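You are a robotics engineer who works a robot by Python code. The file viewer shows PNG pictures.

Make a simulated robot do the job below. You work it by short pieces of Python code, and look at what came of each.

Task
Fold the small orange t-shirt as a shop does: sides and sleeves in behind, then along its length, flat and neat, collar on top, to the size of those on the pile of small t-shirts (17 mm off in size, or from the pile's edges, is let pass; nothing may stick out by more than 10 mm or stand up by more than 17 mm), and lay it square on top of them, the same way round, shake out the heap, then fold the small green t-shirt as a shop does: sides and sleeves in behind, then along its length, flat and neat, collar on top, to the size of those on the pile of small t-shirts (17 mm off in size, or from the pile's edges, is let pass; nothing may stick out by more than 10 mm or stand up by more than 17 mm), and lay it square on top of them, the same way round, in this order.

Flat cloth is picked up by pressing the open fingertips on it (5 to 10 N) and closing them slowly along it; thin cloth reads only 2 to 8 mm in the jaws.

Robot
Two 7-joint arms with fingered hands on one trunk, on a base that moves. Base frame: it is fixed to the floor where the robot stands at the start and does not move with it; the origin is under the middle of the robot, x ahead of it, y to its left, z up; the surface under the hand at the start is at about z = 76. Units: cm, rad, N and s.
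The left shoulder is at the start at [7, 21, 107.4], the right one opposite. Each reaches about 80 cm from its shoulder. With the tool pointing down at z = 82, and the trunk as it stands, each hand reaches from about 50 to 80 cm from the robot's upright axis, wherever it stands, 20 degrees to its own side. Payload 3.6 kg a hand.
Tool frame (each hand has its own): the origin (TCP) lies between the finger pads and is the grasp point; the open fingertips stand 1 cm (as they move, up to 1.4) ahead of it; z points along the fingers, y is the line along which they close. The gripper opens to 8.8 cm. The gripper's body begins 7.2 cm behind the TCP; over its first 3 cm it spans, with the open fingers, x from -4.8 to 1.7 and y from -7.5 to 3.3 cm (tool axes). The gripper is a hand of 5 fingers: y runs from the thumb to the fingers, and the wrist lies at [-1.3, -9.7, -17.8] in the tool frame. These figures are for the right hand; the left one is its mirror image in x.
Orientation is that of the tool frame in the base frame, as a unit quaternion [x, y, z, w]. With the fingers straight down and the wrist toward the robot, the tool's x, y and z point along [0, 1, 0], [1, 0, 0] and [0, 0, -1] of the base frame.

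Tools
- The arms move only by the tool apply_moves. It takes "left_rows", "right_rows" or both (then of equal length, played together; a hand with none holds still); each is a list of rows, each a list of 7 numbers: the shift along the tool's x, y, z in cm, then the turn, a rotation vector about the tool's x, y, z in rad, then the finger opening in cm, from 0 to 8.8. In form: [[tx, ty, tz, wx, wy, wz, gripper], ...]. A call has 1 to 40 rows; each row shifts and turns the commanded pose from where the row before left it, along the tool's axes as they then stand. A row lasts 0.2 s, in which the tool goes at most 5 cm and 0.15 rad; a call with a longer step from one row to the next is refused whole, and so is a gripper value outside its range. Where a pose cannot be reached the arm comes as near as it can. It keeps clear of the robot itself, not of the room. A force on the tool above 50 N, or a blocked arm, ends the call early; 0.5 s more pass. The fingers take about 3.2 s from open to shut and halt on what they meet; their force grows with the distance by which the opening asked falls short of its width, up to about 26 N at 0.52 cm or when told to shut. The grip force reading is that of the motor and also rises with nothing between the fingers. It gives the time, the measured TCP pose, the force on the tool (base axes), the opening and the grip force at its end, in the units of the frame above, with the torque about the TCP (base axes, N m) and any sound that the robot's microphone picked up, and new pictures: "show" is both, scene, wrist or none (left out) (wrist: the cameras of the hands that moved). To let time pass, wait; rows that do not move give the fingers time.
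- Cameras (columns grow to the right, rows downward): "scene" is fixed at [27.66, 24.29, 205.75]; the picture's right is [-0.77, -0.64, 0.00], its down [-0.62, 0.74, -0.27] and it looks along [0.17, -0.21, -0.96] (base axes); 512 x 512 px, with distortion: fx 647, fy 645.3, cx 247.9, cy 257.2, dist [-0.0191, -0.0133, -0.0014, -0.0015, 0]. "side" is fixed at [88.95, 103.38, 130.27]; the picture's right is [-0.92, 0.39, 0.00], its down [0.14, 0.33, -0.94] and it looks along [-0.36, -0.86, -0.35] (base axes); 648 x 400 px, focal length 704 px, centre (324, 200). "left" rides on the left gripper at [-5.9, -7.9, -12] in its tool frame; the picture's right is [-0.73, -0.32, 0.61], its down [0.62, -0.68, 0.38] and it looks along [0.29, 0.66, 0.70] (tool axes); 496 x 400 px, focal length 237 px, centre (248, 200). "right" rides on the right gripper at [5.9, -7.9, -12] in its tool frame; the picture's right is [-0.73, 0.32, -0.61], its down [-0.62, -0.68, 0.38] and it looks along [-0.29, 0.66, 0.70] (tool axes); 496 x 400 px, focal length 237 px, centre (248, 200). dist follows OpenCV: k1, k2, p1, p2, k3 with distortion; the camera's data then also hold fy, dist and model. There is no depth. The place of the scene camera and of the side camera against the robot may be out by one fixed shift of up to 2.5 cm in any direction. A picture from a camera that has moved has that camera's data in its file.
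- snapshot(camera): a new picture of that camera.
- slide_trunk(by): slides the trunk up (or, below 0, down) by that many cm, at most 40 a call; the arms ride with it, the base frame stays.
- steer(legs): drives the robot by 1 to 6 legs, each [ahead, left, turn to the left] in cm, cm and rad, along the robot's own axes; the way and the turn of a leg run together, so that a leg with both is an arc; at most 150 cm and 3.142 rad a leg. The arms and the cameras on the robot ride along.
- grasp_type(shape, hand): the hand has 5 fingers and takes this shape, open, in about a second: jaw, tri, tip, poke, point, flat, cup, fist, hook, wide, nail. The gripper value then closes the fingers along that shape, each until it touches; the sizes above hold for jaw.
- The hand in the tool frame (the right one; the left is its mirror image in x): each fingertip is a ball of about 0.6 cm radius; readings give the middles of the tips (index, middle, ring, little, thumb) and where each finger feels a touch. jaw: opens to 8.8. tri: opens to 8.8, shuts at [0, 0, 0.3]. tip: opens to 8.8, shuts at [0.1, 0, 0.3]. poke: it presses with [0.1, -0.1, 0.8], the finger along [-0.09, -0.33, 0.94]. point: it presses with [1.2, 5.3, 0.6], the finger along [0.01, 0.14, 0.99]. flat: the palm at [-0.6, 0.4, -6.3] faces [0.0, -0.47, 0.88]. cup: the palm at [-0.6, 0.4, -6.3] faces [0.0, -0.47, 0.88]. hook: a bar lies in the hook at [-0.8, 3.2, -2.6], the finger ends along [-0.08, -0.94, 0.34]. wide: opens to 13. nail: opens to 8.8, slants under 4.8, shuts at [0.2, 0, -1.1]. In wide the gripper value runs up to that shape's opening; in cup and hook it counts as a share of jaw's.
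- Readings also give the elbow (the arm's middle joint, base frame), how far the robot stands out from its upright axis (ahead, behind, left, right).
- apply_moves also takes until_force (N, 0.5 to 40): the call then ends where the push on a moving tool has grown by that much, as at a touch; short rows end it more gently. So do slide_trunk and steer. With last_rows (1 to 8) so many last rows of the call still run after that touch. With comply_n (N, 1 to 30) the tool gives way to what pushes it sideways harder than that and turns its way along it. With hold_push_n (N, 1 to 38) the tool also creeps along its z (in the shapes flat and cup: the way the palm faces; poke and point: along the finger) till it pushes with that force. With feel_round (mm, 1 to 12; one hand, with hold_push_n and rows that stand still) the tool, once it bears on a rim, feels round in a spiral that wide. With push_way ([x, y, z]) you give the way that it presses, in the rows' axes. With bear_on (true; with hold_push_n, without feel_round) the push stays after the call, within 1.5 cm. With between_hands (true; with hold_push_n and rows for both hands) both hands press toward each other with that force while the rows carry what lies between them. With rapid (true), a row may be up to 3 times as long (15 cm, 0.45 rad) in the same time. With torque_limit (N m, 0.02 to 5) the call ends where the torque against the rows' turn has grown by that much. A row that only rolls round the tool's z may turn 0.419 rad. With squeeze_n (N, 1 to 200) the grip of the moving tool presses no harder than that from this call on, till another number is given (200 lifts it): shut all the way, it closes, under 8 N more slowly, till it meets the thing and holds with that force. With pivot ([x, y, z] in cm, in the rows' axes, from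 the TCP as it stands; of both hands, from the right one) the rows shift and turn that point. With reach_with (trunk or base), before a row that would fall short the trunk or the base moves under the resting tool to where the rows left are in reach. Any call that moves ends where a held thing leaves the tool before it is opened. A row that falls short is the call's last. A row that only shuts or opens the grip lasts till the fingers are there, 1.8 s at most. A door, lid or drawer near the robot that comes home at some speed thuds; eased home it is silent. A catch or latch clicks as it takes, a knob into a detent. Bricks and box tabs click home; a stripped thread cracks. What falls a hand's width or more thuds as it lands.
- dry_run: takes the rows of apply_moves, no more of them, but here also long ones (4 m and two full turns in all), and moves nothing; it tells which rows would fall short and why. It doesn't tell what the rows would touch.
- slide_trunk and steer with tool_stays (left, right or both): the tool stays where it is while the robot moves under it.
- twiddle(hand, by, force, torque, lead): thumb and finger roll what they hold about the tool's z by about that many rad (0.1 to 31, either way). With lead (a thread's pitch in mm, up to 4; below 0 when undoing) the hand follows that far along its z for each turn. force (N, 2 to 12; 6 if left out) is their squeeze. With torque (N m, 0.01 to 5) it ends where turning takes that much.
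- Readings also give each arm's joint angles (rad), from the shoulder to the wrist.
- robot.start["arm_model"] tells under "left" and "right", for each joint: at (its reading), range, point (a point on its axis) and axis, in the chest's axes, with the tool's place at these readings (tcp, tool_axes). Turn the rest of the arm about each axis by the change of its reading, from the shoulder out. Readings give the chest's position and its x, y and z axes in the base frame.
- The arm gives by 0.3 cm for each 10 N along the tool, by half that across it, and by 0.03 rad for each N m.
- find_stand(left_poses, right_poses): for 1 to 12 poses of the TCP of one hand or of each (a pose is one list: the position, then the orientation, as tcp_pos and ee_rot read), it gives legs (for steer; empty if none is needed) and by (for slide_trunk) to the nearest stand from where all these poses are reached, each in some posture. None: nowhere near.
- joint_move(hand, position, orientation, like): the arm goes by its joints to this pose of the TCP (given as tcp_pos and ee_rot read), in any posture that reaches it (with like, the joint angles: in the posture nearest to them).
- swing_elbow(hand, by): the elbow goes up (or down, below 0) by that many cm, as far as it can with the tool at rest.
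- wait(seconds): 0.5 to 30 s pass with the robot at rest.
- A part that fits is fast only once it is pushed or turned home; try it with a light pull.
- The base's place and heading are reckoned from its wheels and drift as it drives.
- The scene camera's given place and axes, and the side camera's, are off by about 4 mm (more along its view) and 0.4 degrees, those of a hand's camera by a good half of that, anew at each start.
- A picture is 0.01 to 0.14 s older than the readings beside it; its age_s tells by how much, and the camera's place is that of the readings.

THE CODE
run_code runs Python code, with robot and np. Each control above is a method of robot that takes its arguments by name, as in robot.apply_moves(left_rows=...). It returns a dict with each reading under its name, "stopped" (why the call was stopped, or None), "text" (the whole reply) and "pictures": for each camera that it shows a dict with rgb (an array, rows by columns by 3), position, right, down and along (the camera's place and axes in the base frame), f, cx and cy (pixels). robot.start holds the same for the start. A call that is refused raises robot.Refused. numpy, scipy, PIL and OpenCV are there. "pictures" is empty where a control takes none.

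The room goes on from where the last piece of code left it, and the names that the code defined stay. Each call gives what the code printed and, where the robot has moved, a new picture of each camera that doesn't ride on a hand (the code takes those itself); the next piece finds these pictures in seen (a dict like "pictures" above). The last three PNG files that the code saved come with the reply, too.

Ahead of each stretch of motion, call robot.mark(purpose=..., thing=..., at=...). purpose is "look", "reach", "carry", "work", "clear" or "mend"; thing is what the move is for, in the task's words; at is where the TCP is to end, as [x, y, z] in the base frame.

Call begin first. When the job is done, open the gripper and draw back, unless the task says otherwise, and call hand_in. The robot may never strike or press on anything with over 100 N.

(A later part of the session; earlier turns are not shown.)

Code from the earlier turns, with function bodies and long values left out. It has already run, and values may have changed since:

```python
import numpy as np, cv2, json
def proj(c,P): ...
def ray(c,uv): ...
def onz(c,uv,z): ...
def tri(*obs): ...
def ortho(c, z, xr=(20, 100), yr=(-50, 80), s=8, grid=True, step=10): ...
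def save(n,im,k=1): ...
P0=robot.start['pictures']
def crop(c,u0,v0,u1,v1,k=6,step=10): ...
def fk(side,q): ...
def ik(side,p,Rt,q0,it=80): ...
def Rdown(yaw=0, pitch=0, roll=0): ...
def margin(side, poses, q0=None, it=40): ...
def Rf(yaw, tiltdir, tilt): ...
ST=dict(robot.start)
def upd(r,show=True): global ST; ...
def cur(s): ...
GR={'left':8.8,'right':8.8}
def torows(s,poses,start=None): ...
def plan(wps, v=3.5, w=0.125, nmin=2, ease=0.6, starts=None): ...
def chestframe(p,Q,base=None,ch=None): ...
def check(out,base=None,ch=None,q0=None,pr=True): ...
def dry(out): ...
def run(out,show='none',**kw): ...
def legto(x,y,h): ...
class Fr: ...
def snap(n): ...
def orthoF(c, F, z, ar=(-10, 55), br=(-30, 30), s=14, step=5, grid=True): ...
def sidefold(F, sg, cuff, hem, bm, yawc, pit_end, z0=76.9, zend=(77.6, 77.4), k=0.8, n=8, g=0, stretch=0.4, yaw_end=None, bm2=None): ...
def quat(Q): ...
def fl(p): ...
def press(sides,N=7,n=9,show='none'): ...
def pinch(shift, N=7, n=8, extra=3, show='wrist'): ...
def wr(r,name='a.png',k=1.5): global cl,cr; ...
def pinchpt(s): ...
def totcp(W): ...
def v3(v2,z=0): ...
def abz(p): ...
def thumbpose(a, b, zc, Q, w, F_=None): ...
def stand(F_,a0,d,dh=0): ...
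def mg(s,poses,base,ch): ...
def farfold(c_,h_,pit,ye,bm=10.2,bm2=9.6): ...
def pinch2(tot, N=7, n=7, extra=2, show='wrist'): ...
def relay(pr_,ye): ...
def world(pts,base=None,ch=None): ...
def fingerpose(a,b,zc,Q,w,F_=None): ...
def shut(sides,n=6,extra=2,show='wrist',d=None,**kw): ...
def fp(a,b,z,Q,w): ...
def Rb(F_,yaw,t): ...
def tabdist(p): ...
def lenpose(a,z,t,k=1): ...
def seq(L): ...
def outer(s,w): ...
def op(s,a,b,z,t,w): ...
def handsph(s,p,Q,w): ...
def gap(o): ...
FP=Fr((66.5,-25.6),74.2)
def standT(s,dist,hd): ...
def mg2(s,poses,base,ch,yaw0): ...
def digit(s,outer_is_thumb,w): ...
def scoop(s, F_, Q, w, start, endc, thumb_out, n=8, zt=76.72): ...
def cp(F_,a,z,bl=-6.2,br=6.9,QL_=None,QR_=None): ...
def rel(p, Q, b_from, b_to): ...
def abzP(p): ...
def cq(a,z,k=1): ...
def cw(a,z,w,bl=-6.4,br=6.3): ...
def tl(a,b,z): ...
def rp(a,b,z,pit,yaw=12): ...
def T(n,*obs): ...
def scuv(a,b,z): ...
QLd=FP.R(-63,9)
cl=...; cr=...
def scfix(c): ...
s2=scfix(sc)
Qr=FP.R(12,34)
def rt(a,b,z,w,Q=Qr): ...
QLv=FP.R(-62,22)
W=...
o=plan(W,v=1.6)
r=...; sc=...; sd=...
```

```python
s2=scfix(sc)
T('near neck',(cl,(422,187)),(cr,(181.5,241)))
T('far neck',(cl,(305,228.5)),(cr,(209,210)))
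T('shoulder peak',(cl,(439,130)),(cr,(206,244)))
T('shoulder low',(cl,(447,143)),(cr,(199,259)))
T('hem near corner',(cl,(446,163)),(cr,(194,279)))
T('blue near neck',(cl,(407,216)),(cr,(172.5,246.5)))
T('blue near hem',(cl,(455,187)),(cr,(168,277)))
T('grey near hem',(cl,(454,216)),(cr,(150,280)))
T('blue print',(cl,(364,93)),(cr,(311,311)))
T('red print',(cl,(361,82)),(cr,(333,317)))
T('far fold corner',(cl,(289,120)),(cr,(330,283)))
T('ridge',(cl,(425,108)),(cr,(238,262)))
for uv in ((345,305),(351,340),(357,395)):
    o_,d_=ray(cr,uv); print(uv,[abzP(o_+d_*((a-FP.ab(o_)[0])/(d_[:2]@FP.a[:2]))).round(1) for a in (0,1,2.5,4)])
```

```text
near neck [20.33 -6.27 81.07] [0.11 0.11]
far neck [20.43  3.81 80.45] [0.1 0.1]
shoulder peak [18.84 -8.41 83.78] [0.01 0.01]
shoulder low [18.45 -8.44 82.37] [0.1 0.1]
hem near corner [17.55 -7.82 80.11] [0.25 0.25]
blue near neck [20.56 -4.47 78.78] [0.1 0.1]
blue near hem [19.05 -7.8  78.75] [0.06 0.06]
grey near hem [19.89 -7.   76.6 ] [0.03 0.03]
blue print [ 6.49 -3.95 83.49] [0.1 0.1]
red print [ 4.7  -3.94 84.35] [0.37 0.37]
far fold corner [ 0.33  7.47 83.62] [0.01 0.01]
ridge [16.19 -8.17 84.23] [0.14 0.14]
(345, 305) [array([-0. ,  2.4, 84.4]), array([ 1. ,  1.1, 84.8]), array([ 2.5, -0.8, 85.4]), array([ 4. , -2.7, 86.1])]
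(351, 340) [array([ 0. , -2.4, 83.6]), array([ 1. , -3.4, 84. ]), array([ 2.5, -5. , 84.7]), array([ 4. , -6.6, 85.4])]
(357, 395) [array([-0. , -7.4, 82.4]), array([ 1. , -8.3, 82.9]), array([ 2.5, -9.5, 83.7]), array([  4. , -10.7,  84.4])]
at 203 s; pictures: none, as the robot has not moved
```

```python
PP=np.array([-.6,.4,-6.3])
def palm(a,b,z,yaw,pit=28,F_=None,s='right',g=3.4):
    F_=F_ or FP; Q=F_.R(yaw,pit); pp=PP*[1 if s=='right' else -1,1,1]
    return (F_.P(a,b,z)-Q@pp,Q,g)
for yaw in (10,20,30,45,60,75):
    W={'right':[palm(14,-8,86,yaw),palm(14,-7,82,yaw),palm(9,-7,87,yaw),palm(2,-4,82,yaw)]}
    o=plan(W); m,q=check(o,pr=False)['right']; print(yaw,m.round(2))
# heap outline in the pile frame
save('a.png',orthoF(scfix(P0['scene']),FP,80,(-15,35),(-45,15),14))
```

```text
10 [0.12 0.15 0.17 0.2  0.23 0.21 0.2  0.24 0.3  0.36 0.42]
20 [0.13 0.2  0.3  0.38 0.42 0.39 0.4  0.44 0.51 0.58 0.64]
30 [0.14 0.25 0.41 0.57 0.62 0.61 0.61 0.66 0.73 0.8  0.86]
45 [0.13 0.21 0.34 0.52 0.71 0.78 0.8  0.84 0.82 0.81 0.85 0.88 0.9 ]
60 [0.13 0.2  0.31 0.48 0.65 0.76 0.76 0.7  0.74 0.72 0.67 0.62 0.59 0.59 0.62]
75 [0.13 0.2  0.31 0.46 0.63 0.71 0.77 0.72 0.59 0.5  0.57 0.6  0.61 0.65 0.71 0.77 0.83]
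at 203 s; pictures: a.png
```

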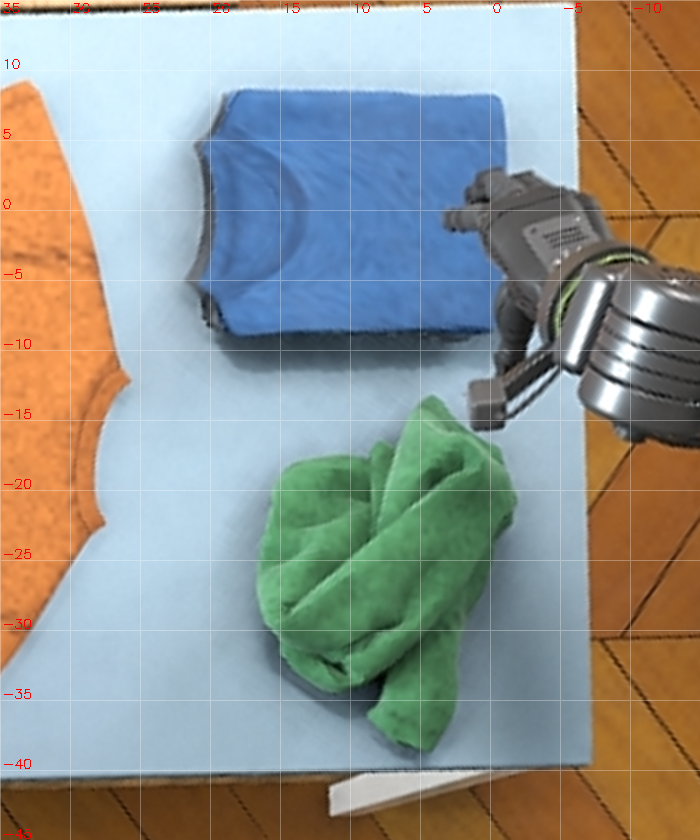

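```python
robot.mark(purpose='work',thing='small orange t-shirt (smooth it flat on the pile)',at=fl(palm(10,-8,82,70)[0]))
r=robot.grasp_type(shape='flat',hand='right'); upd(r); print(ST['right_fingertips'],ST['right_width'],ST['right_shape'])
n=np.array([0,-.47,.88]); f_=np.array([0,.88,.47])
for t in ST['right_fingertips']: t=np.array(t)-PP; print(t[0].round(2),(t@f_).round(2),(t@n).round(2))
cl=snap('left');cr=snap('right'); save('a.png',np.hstack([cl['rgb'],cr['rgb']]),1.6)
```

```text
t=203.7 stopped=None base=[6.58, -1.94, -0.221] chest=[7.05, -2.0, 107.63]
  left [75.77, -0.17, 87.02] F [0.8, -0.4, 1.6] w 3.48 gf 0.1 q [ 1.25  0.61 -1.15  0.94  2.12 -1.   -1.14]
  right [61.43, -6.11, 86.38] F [0.0, -0.1, -0.4] w 8.06 gf 0.1 q [ 1.64  0.15 -1.98  1.86  0.3  -1.41  1.94]
[[0.91, 7.7, -1.58], [-0.73, 8.61, -1.17], [-2.75, 7.93, -1.61], [-4.52, 6.03, -2.69], [3.92, 4.57, -3.81]] 8.06 flat
1.51 8.64 0.72
-0.13 9.64 0.66
-2.15 8.83 0.59
-3.92 6.65 0.53
4.52 4.84 0.23
at 204 s; pictures: scene, side, a.png
```

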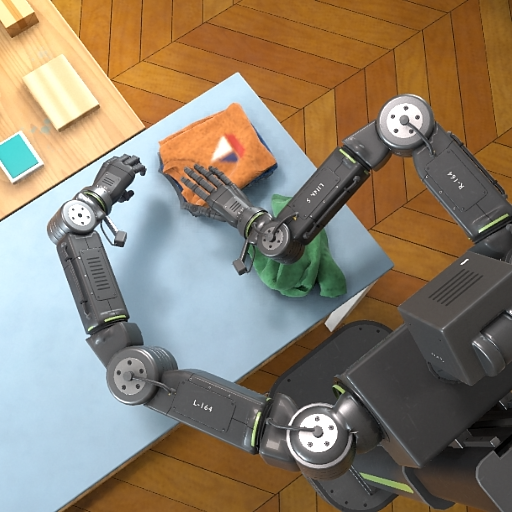

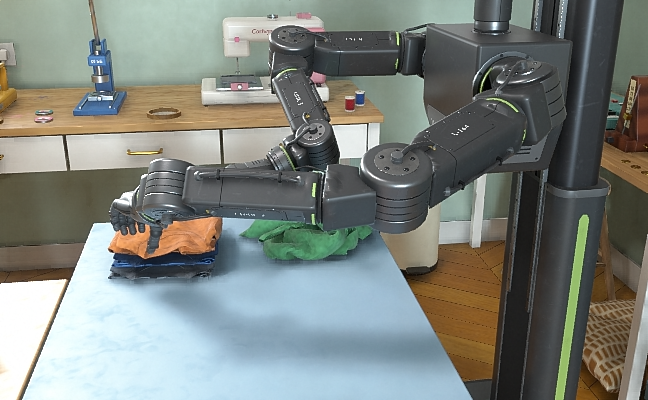

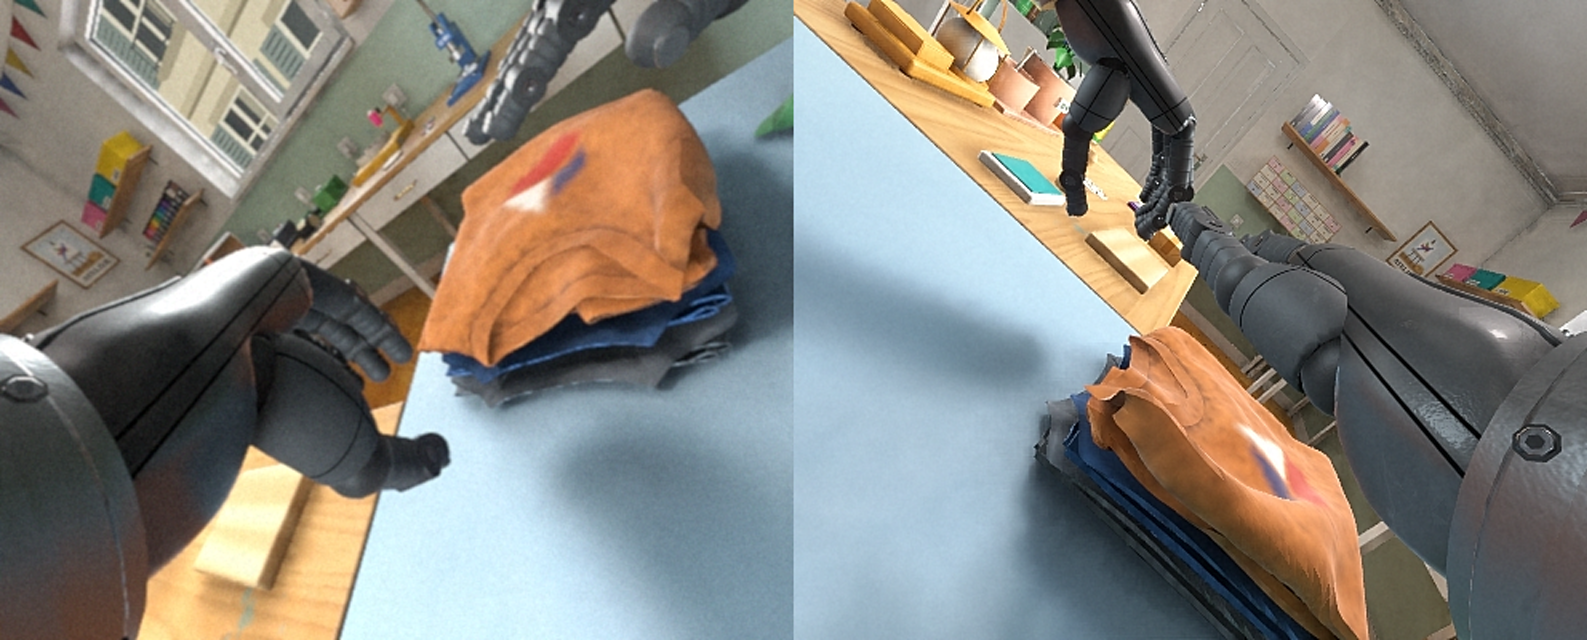

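```python
GR['right']=8.8
pl=lambda a,b,z,yaw=20,pit=31: palm(a,b,z,yaw,pit,g=8.8)
W={'right':[pl(14.5,-7.7,85.5),pl(14.5,-7.1,83.0),pl(14.5,-6.4,82.7)]}
o=plan(W,v=1.8); check(o); r=dry(o)
if 'every row is in reach' in r['text']:
    r=run(o); r=press(['right'],6,7,'none'); p,Q=cur('right'); print('palm',abzP(p+Q@PP), ST['right_mean force'])
    cl=snap('left'); a1=cl['rgb']
    o=plan({'right':[(p+[0,0,2.5],Q,8.8),pl(11,-7,88)]},v=2.5); r=run(o,'both'); cr=r['pictures']['right']; sc=r['pictures']['scene']; cl=snap('left')
    save('a.png',np.hstack([a1,cl['rgb'],cr['rgb']]),1.3); save('b.png',orthoF(scfix(sc),FP,82.5,(-8,30),(-16,16),22))
```

```text
right 9 min margin 0.12 at 0 end q [ 1.15  0.28 -1.69  1.53 -0.09 -0.99  1.6 ]
every row is in reach
right fingertips at the last pose, as now bent (base frame): [[72.9, -7.8, 82.4], [74.0, -9.5, 82.5], [73.2, -11.4, 82.6], [71.2, -13.3, 82.5], [68.7, -5.1, 82.7]]
t=206.1 stopped=None base=[6.58, -1.94, -0.221] chest=[7.05, -2.01, 107.69]
  left [75.77, -0.18, 87.03] F [0.8, -1.0, 1.5] w 3.48 gf 0.1 q [ 1.25  0.61 -1.15  0.94  2.12 -1.   -1.14]
  right [67.14, -9.08, 77.04] F [0.1, 0.5, 0.2] w 8.06 gf 0.1 q [ 1.41  0.21 -2.03  1.54  0.   -1.01  1.93]
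t=208.5 stopped=None base=[6.58, -1.94, -0.221] chest=[6.99, -2.01, 107.7]
  left [75.73, -0.19, 87.04] F [1.0, -0.8, 1.4] w 3.48 gf 0.0 q [ 1.25  0.61 -1.15  0.94  2.12 -1.   -1.14]
  right [67.16, -9.08, 76.28] F [-0.4, 0.2, 4.7] w 8.06 gf 0.1 q [ 1.39  0.2  -2.03  1.52 -0.02 -1.    1.93]
palm [14.52 -6.39 81.88] [-0.59, 0.61, 2.17]
t=210.5 stopped=None base=[6.58, -1.94, -0.221] chest=[7.05, -2.03, 107.63]
  left [75.77, -0.19, 87.02] F [0.9, -0.7, 1.6] w 3.48 gf 0.1 q [ 1.25  0.61 -1.15  0.95  2.12 -1.   -1.14]
  right [65.64, -12.25, 82.26] F [-0.1, 0.9, 0.1] w 8.06 gf 0.1 q [ 1.52  0.36 -2.    1.75  0.08 -1.04  1.86]
at 211 s; pictures: scene, side, a.png, b.png
```

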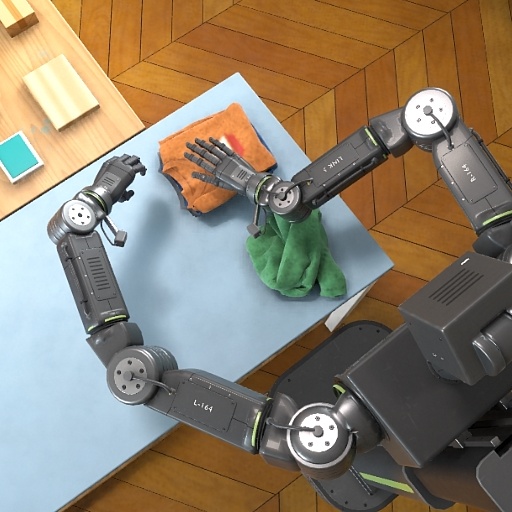

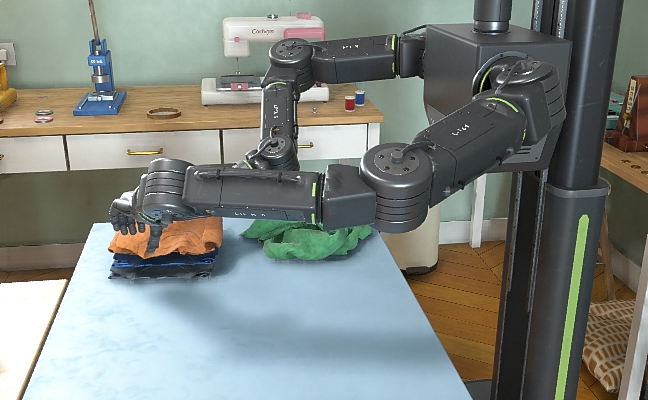

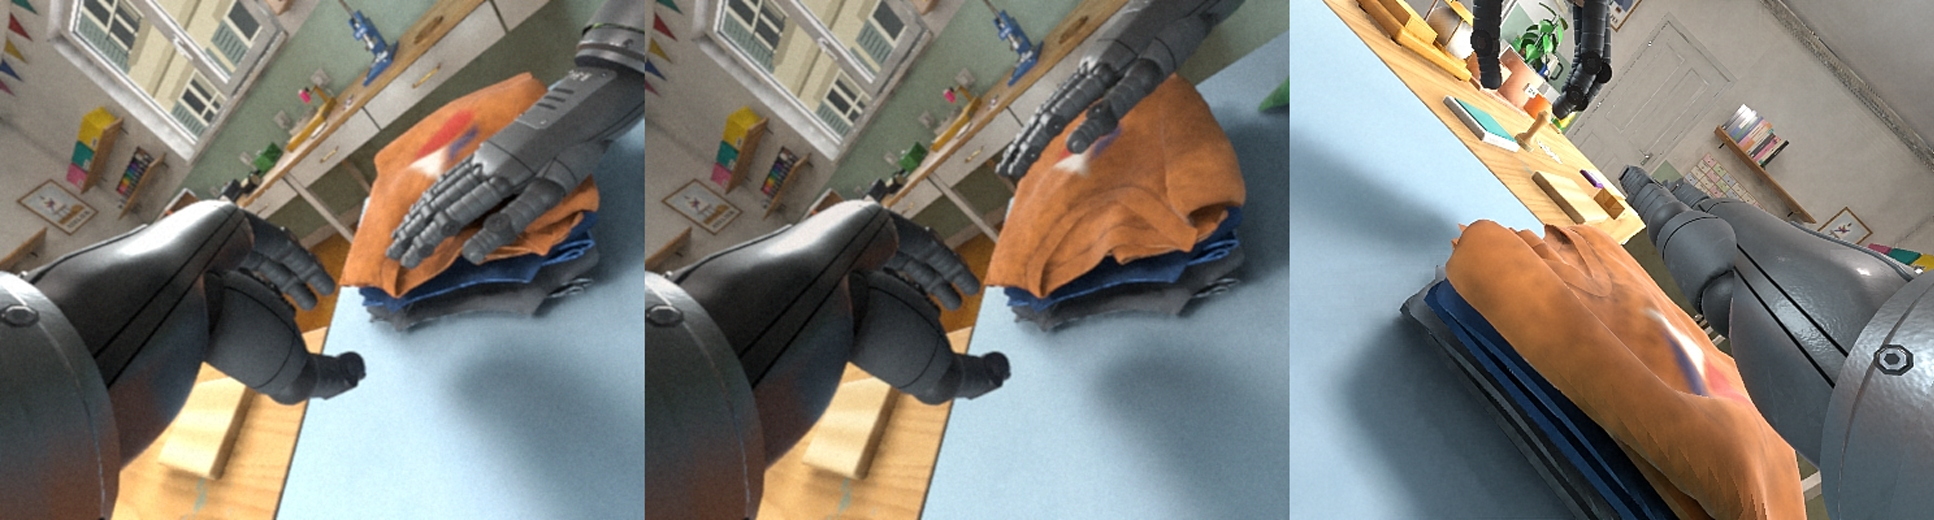

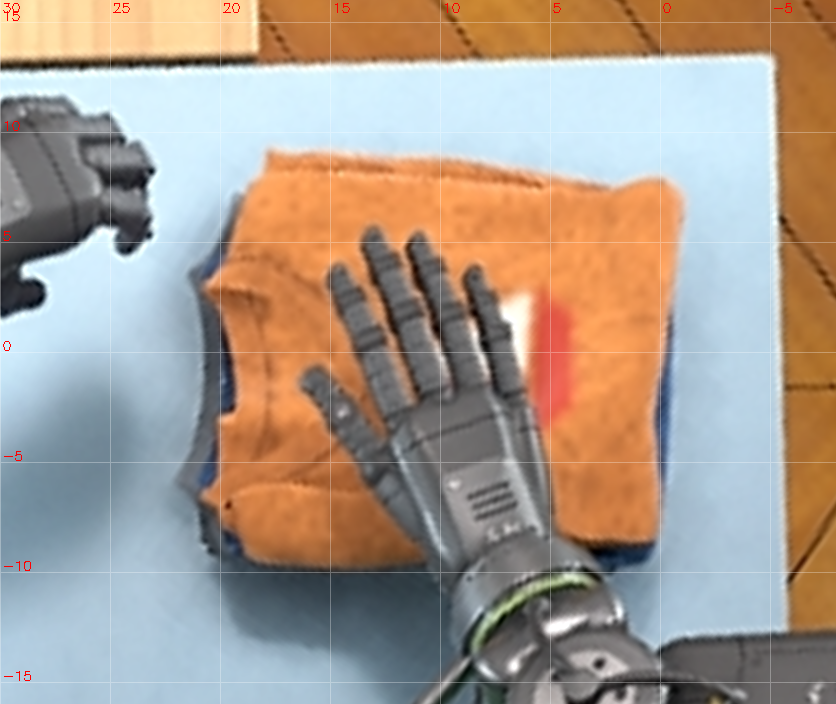

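```python
save('a.png',crop(cl,255,45,475,265,5))
save('b.png',crop(cr,80,160,400,400,4))
save('c.png',crop(seen['side'],90,200,250,290,7))
```

```text
at 211 s; pictures: a.png, b.png, c.png
```

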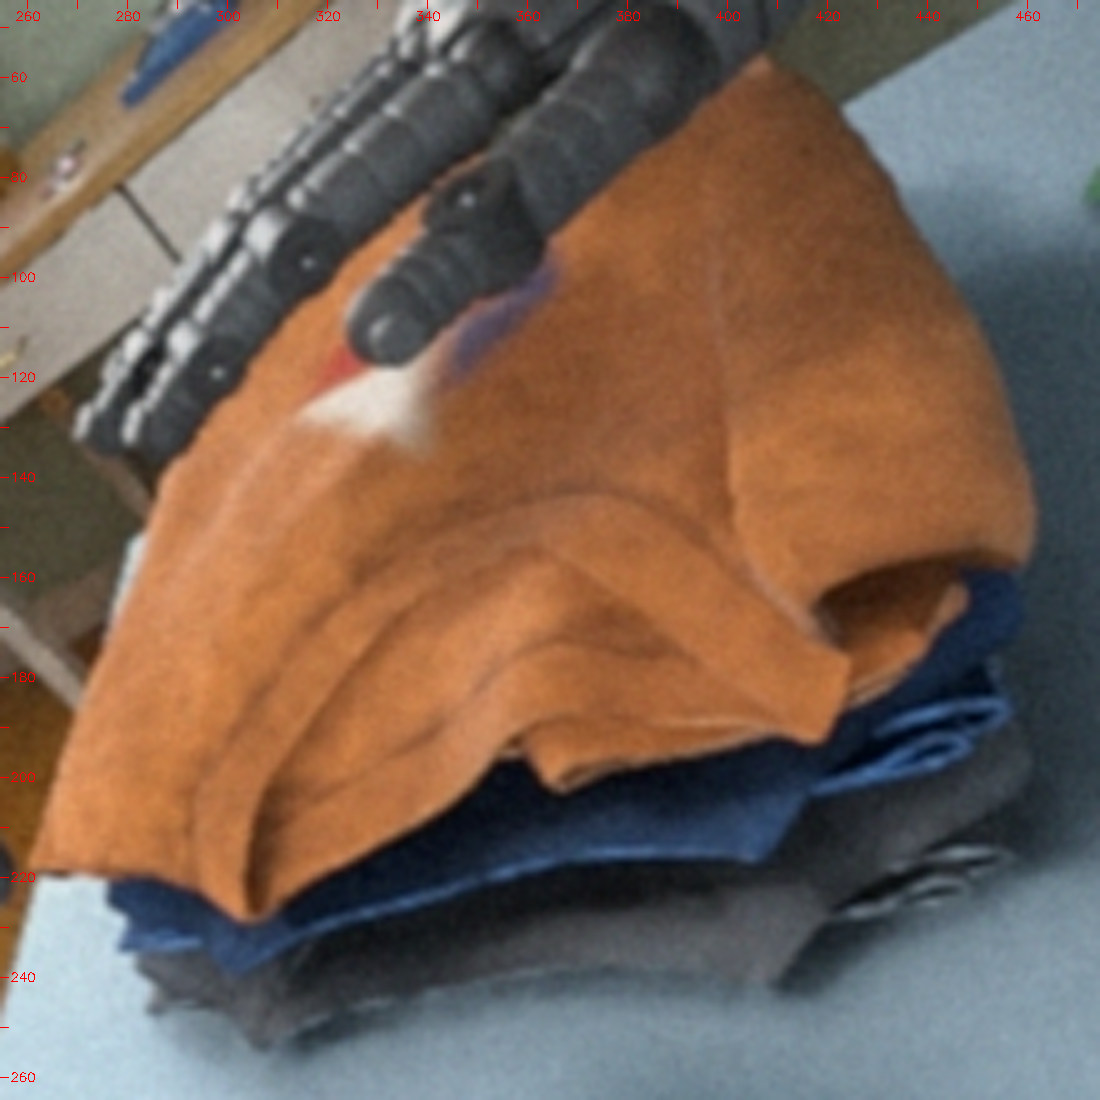

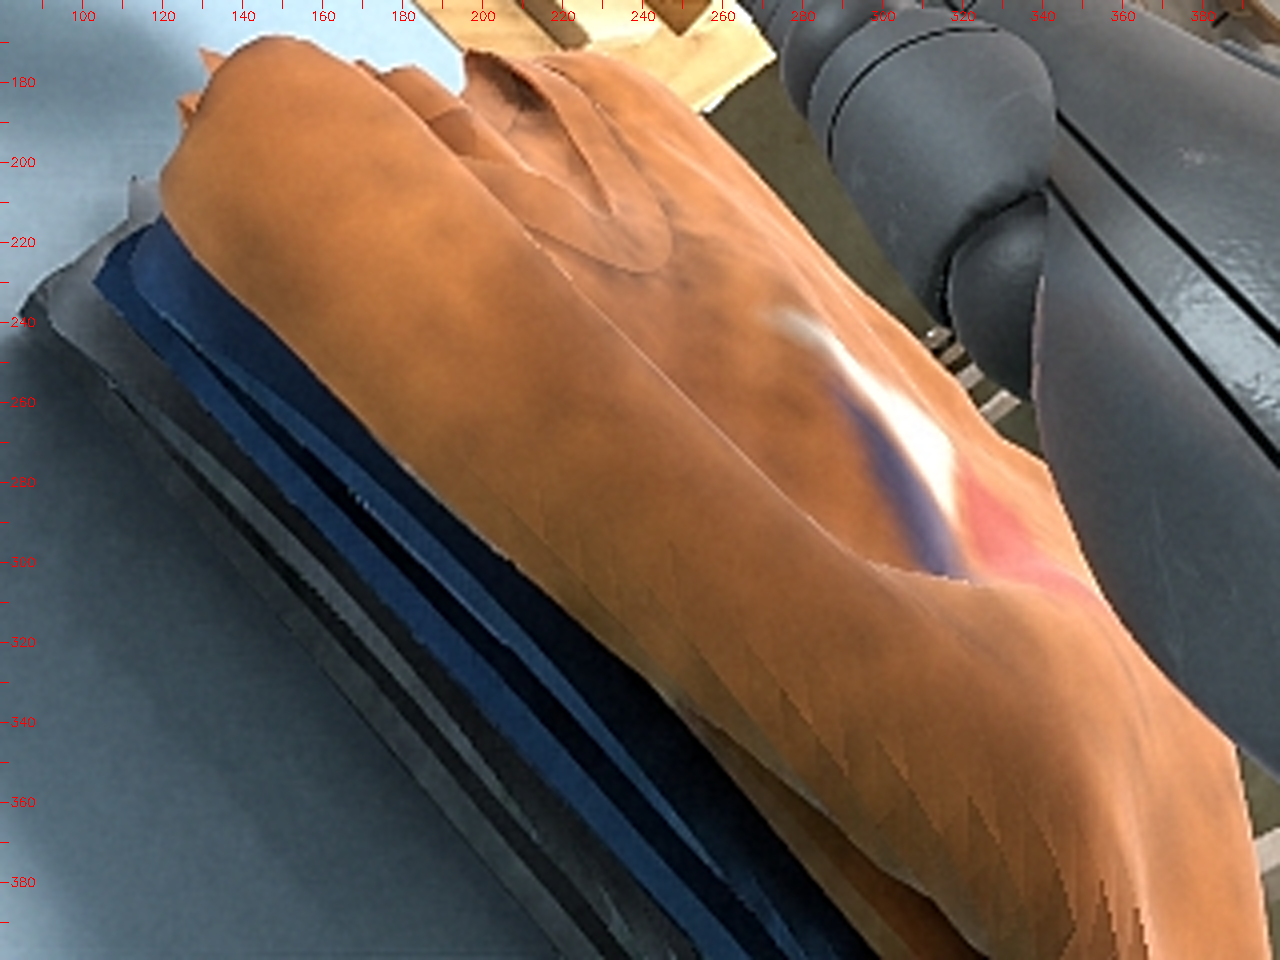

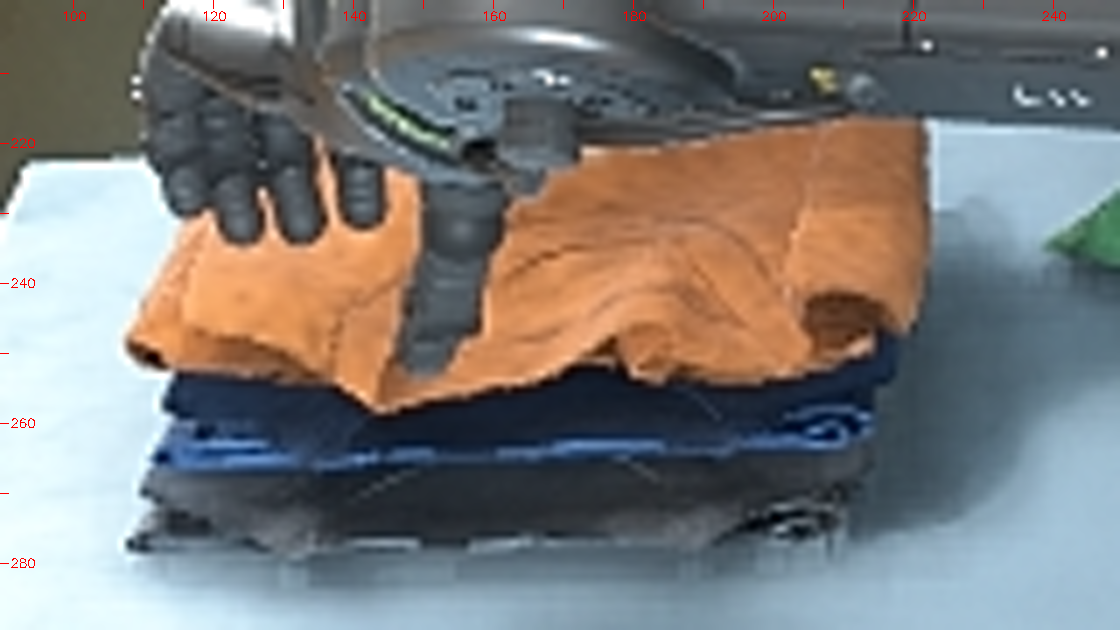

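```python
TM=np.array([-.73,8.61,-1.17])
def tipm(a,b,zb,yaw=8,pit=16,F_=None,g=8.8):
    F_=F_ or FP; Q=F_.R(yaw,pit); return (F_.P(a,b,zb+.6)-Q@TM,Q,g)
W={'right':[tipm(15.3,2.6,84.0),tipm(15.3,2.8,81.5),tipm(15.3,4.2,81.45),tipm(15.3,5.6,81.55)]}
o=plan(W,v=1.2); check(o); r=dry(o)
if 'every row is in reach' in r['text']:
    robot.mark(purpose='mend',thing='small orange t-shirt (stroke the front square)',at=fl(o['right'][-1][0]))
    r=run(o,'both'); cr=r['pictures']['right']; sc=r['pictures']['scene']; cl=snap('left')
    save('a.png',np.hstack([cl['rgb'],cr['rgb']]),1.6); save('b.png',orthoF(scfix(sc),FP,82.5,(-8,30),(-16,16),22)); save('c.png',crop(snap('side'),90,200,250,290,7))
```

```text
right 10 min margin 0.25 at 3 end q [ 1.42  0.16 -1.85  1.41  0.47 -1.09  1.62]
every row is in reach
right fingertips at the last pose, as now bent (base frame): [[75.6, -10.6, 82.9], [76.2, -12.6, 82.6], [75.2, -14.3, 82.8], [72.9, -15.9, 83.2], [72.2, -7.7, 83.7]]
t=213.0 stopped=None base=[6.58, -1.94, -0.221] chest=[7.07, -2.0, 107.56]
  left [75.77, -0.17, 87.02] F [1.0, -0.3, 1.3] w 3.48 gf 0.1 q [ 1.25  0.62 -1.15  0.95  2.12 -1.   -1.14]
  right [68.23, -10.59, 78.61] F [-0.1, 0.2, 0.2] w 8.06 gf 0.0 q [ 1.51  0.14 -1.96  1.43  0.53 -1.06  1.7 ]
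at 213 s; pictures: scene, side, a.png, b.png, c.png
```

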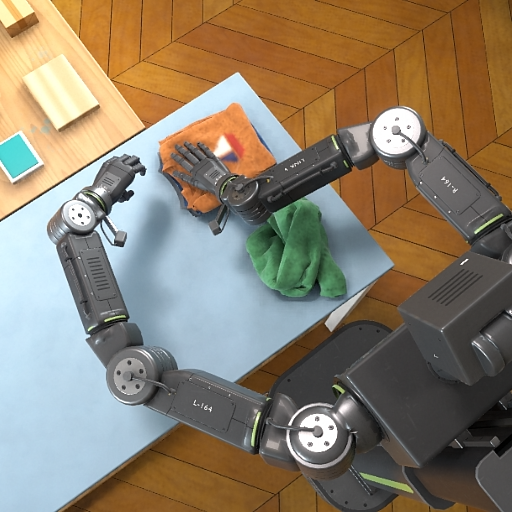

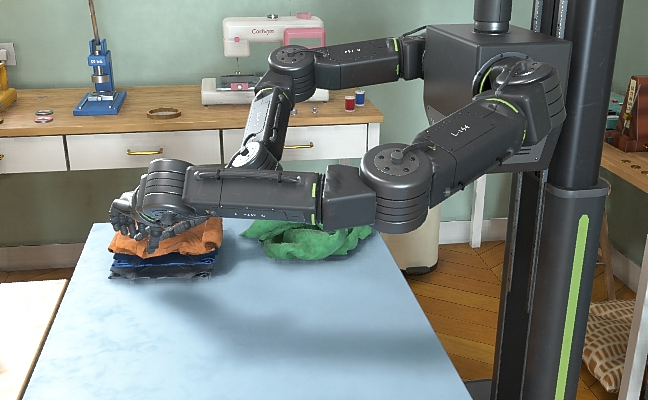

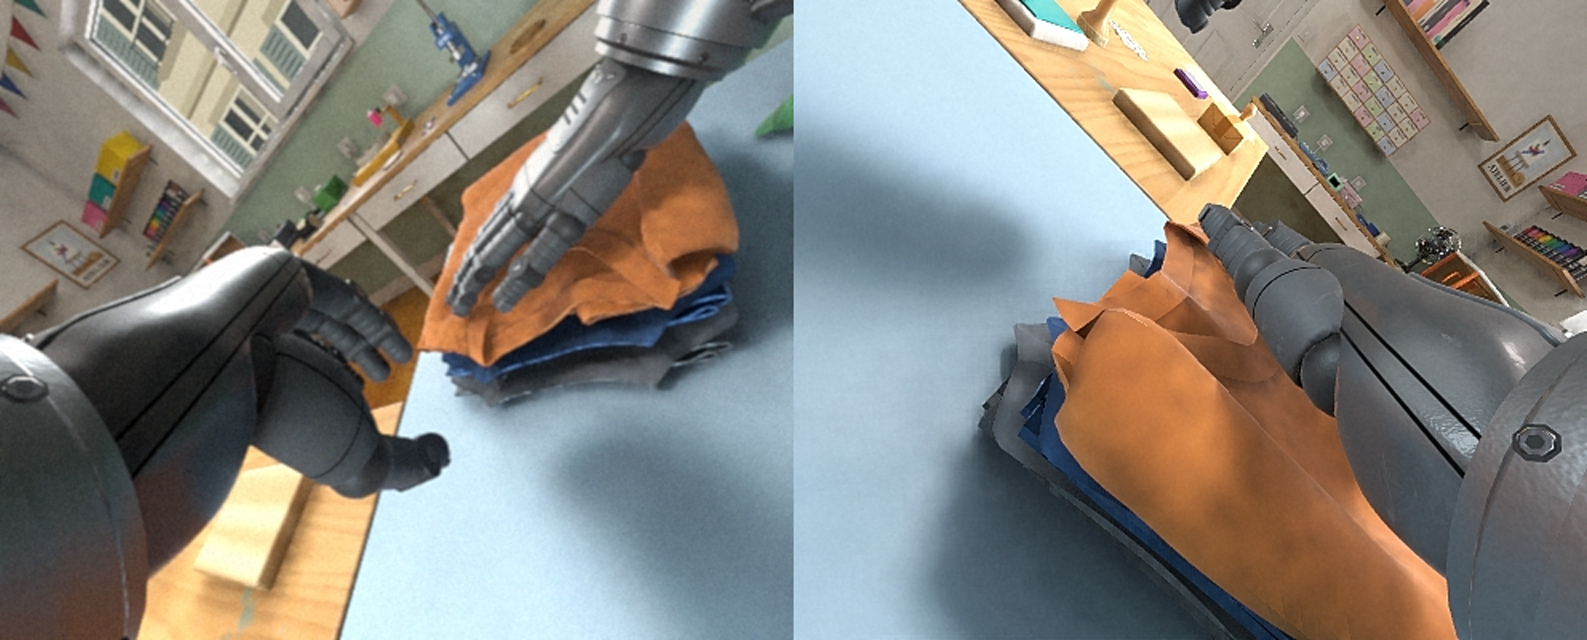

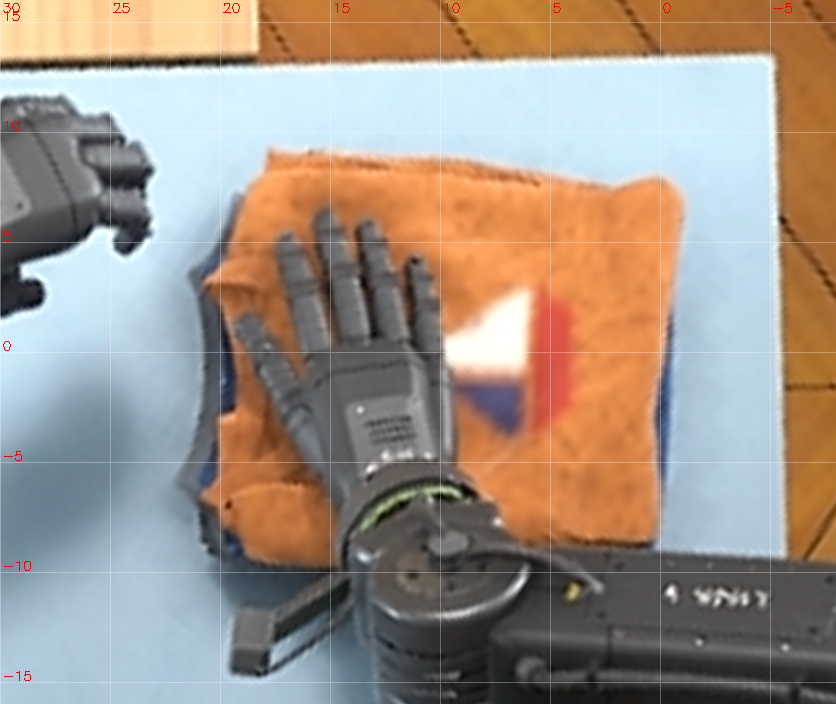

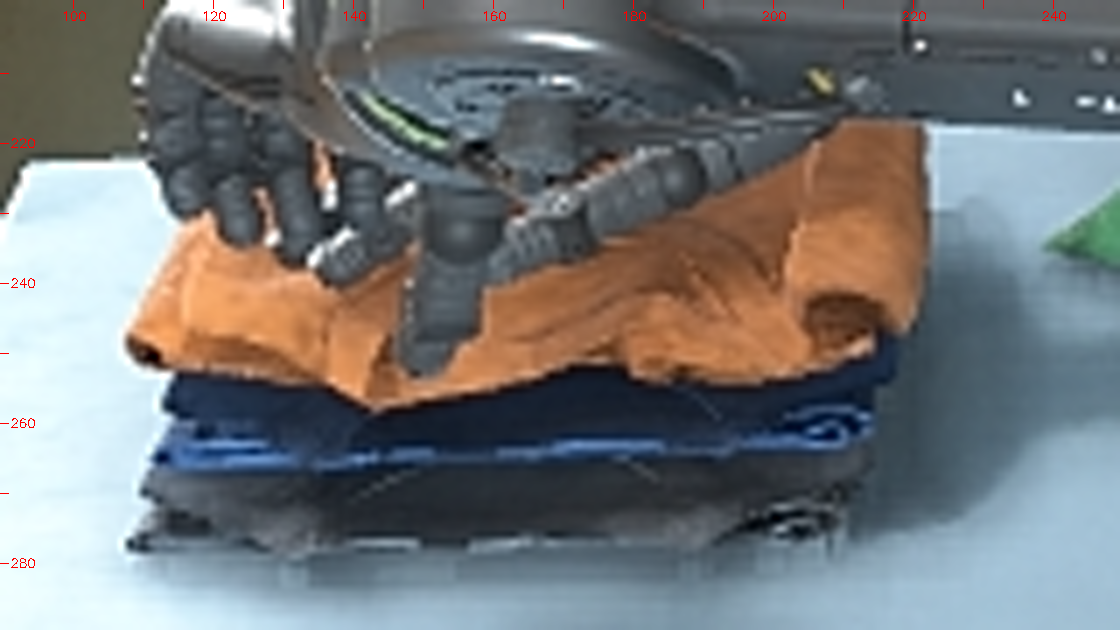

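```python
p,Q=cur('right'); print(ST['right_fingertips'],abzP(p+Q@TM))
d=Q.T@np.r_[FP.b[:2],0]
r=upd(robot.apply_moves(right_rows=[[0,0,0,0,0,0,8.8]]*5+[fl(d*.4)+[0,0,0,8.8]]*5,hold_push_n=1.6,show='both'))
p,Q=cur('right'); print(abzP(p+Q@TM))
cr=r['pictures']['right']; sc=r['pictures']['scene']; cl=snap('left')
save('a.png',np.hstack([cl['rgb'],cr['rgb']]),1.6); save('b.png',orthoF(scfix(sc),FP,82.5,(-8,30),(-16,16),22)); save('c.png',crop(snap('side'),90,200,250,290,7))
```

```text
[[0.97, 8.07, -2.14], [-0.88, 8.95, -1.59], [-2.72, 8.19, -1.99], [-4.58, 6.28, -3.0], [3.4, 4.68, -3.93]] [15.35  5.56 82.09]
t=215.5 stopped=None base=[6.58, -1.94, -0.221] chest=[7.07, -2.0, 107.56]
  left [75.78, -0.16, 87.02] F [0.6, -0.3, 1.5] w 3.48 gf 0.1 q [ 1.25  0.62 -1.15  0.95  2.12 -1.   -1.14]
  right [70.05, -11.11, 78.12] F [-0.4, 0.1, 0.5] w 8.06 gf 0.1 q [ 1.49  0.12 -1.95  1.33  0.54 -1.    1.66]
[15.34  7.46 81.6 ]
at 216 s; pictures: scene, side, a.png, b.png, c.png
```

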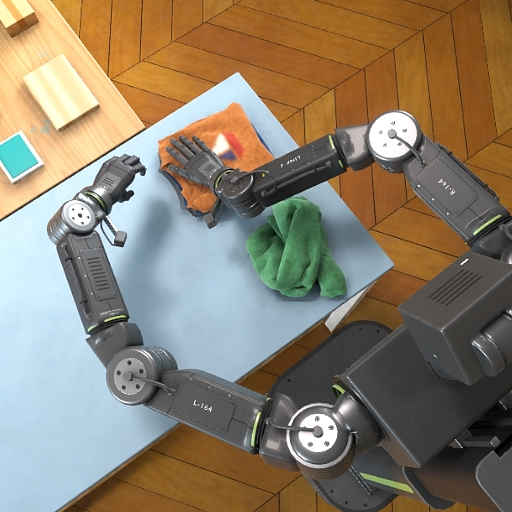

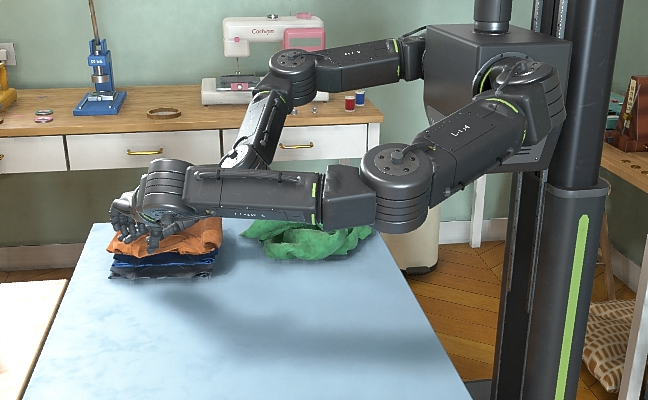

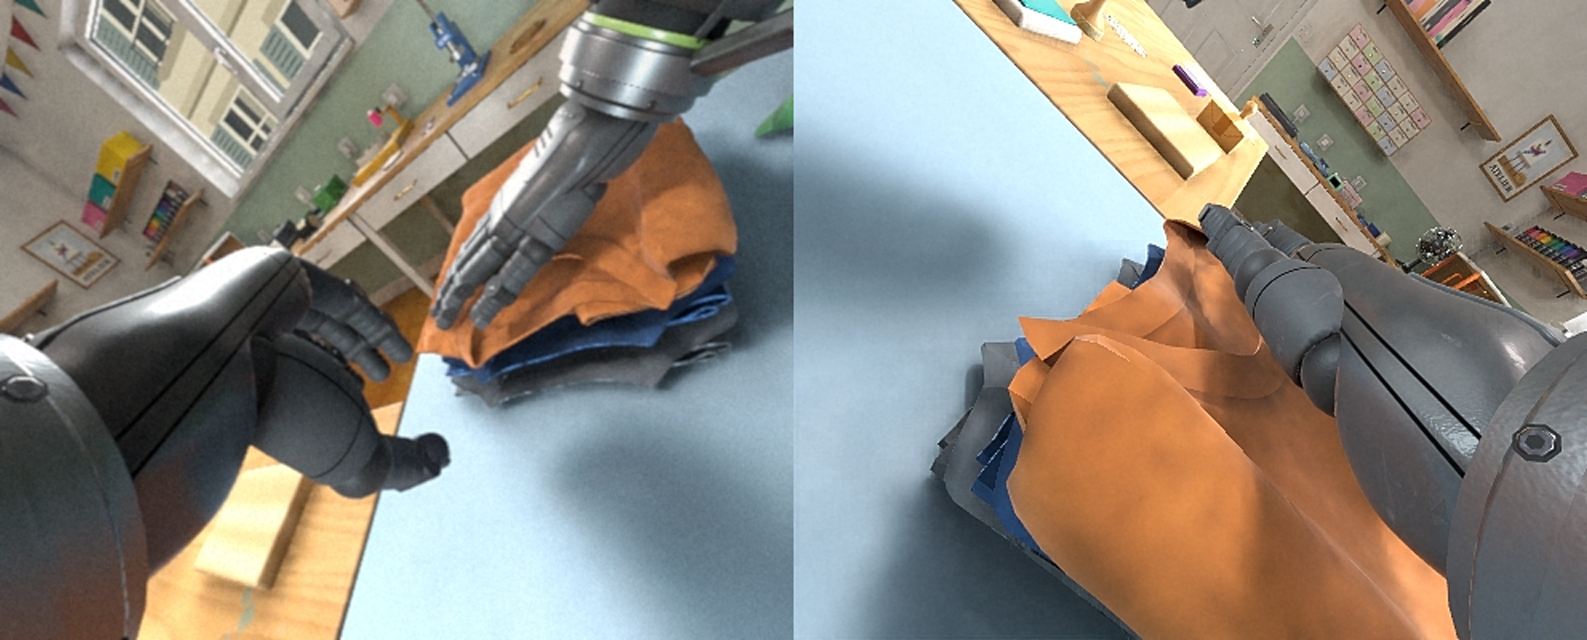

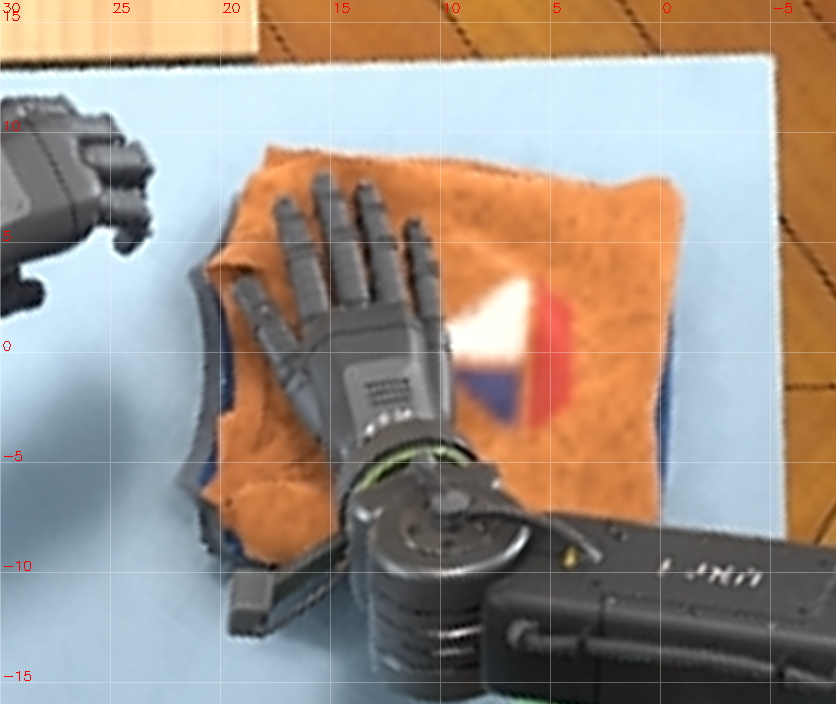

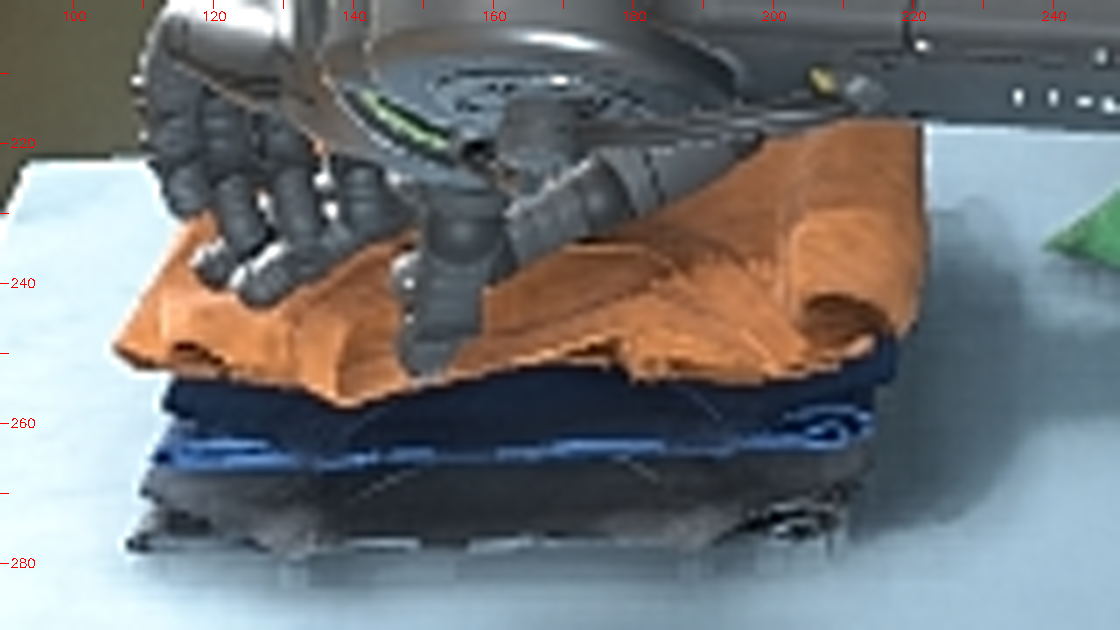

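```python
TM=np.array([-.88,8.95,-1.59])
p,Q=cur('right'); print(abzP(p+Q@TM))
W={'right':[(p+[0,0,2.2],Q,8.8),tipm(15.6,-2,85.3,10,8),tipm(15.8,-9.0,84.3,12,4),tipm(15.8,-9.3,82.0,12,4),tipm(15.8,-8.3,81.75,12,4),tipm(15.8,-6.6,81.85,12,4)]}
o=plan(W,v=2.0); check(o); r=dry(o)
print([abzP(p_+Q_@TM).round(1).tolist() for p_,Q_,g in o['right']])
```

```text
[15.23  7.69 82.09]
right 15 min margin 0.24 at 12 end q [ 1.73  0.15 -2.07  1.85  0.8  -1.16  1.87]
every row is in reach
right fingertips at the last pose, as now bent (base frame): [[63.7, -6.7, 82.9], [64.4, -8.7, 82.4], [63.6, -10.4, 82.8], [61.5, -12.2, 83.6], [60.4, -4.1, 84.4]]
[[15.2, 7.7, 83.2], [15.2, 7.7, 84.3], [15.3, 7.3, 84.9], [15.4, 5.9, 85.4], [15.4, 3.8, 85.8], [15.5, 1.5, 86.0], [15.6, -0.8, 86.0], [15.6, -2.7, 85.8], [15.7, -5.0, 85.6], [15.7, -7.2, 85.4], [15.8, -8.7, 85.1], [15.8, -9.2, 83.9], [15.8, -9.0, 82.4], [15.8, -7.5, 82.4], [15.8, -6.6, 82.4]]
at 216 s; pictures: scene, side
```

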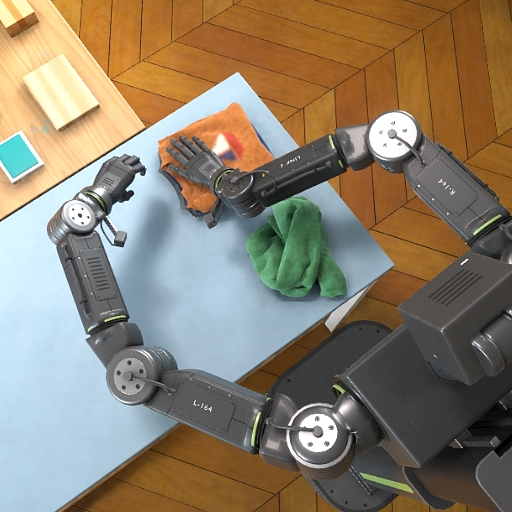

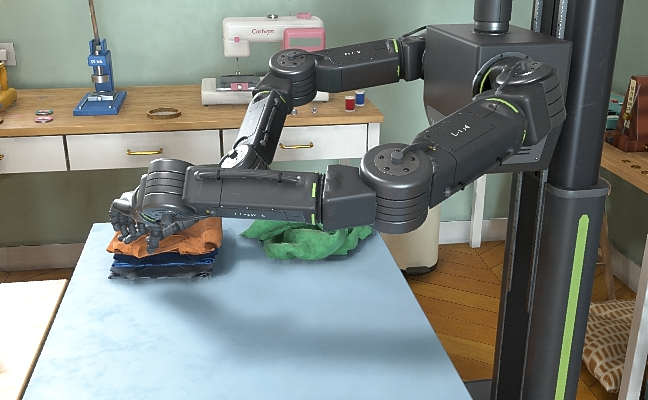

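```python
p,Q=cur('right')
W={'right':[(p+[0,0,2.2],Q,8.8),tipm(15.6,-2,85.3,9,17),tipm(15.8,-8.3,84.3,10,19),tipm(15.8,-8.6,82.0,10,19)]}
o=plan(W,v=2.4); 
o2=plan({'right':[tipm(15.8,-8.0,81.55,10,19),tipm(15.8,-6.0,81.55,10,19)]},v=.7,starts={'right':o['right'][-1][:2]},ease=.3)
o['right']+=o2['right']; check(o); r=dry(o)
if 'every row is in reach' in r['text']:
    robot.mark(purpose='mend',thing='small orange t-shirt (stroke the near fold inward)',at=fl(o['right'][-1][0]))
    r=run(o,'both'); cr=r['pictures']['right']; sc=r['pictures']['scene']; cl=snap('left')
    save('a.png',np.hstack([cl['rgb'],cr['rgb']]),1.6); save('b.png',orthoF(scfix(sc),FP,82.5,(-8,30),(-16,16),22)); save('c.png',crop(snap('side'),90,200,250,290,7))
```

```text
right 17 min margin 0.10 at 10 end q [ 1.68  0.04 -2.23  1.85  0.47 -1.29  2.18]
every row is in reach
right fingertips at the last pose, as now bent (base frame): [[64.3, -6.9, 82.4], [65.0, -8.9, 82.1], [64.1, -10.6, 82.3], [61.8, -12.2, 82.6], [60.8, -4.1, 82.9]]
t=219.9 stopped=None base=[6.58, -1.94, -0.221] chest=[7.04, -1.99, 107.07]
  left [75.77, -0.17, 87.02] F [1.1, -0.5, 1.9] w 3.48 gf 0.1 q [ 1.26  0.62 -1.15  0.95  2.12 -1.01 -1.13]
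  right [57.25, -7.15, 77.72] F [-0.1, 0.1, 0.4] w 8.06 gf 0.0 q [ 1.63  0.1  -2.15  1.87  0.43 -1.34  2.11]
at 220 s; pictures: scene, side, a.png, b.png, c.png
```

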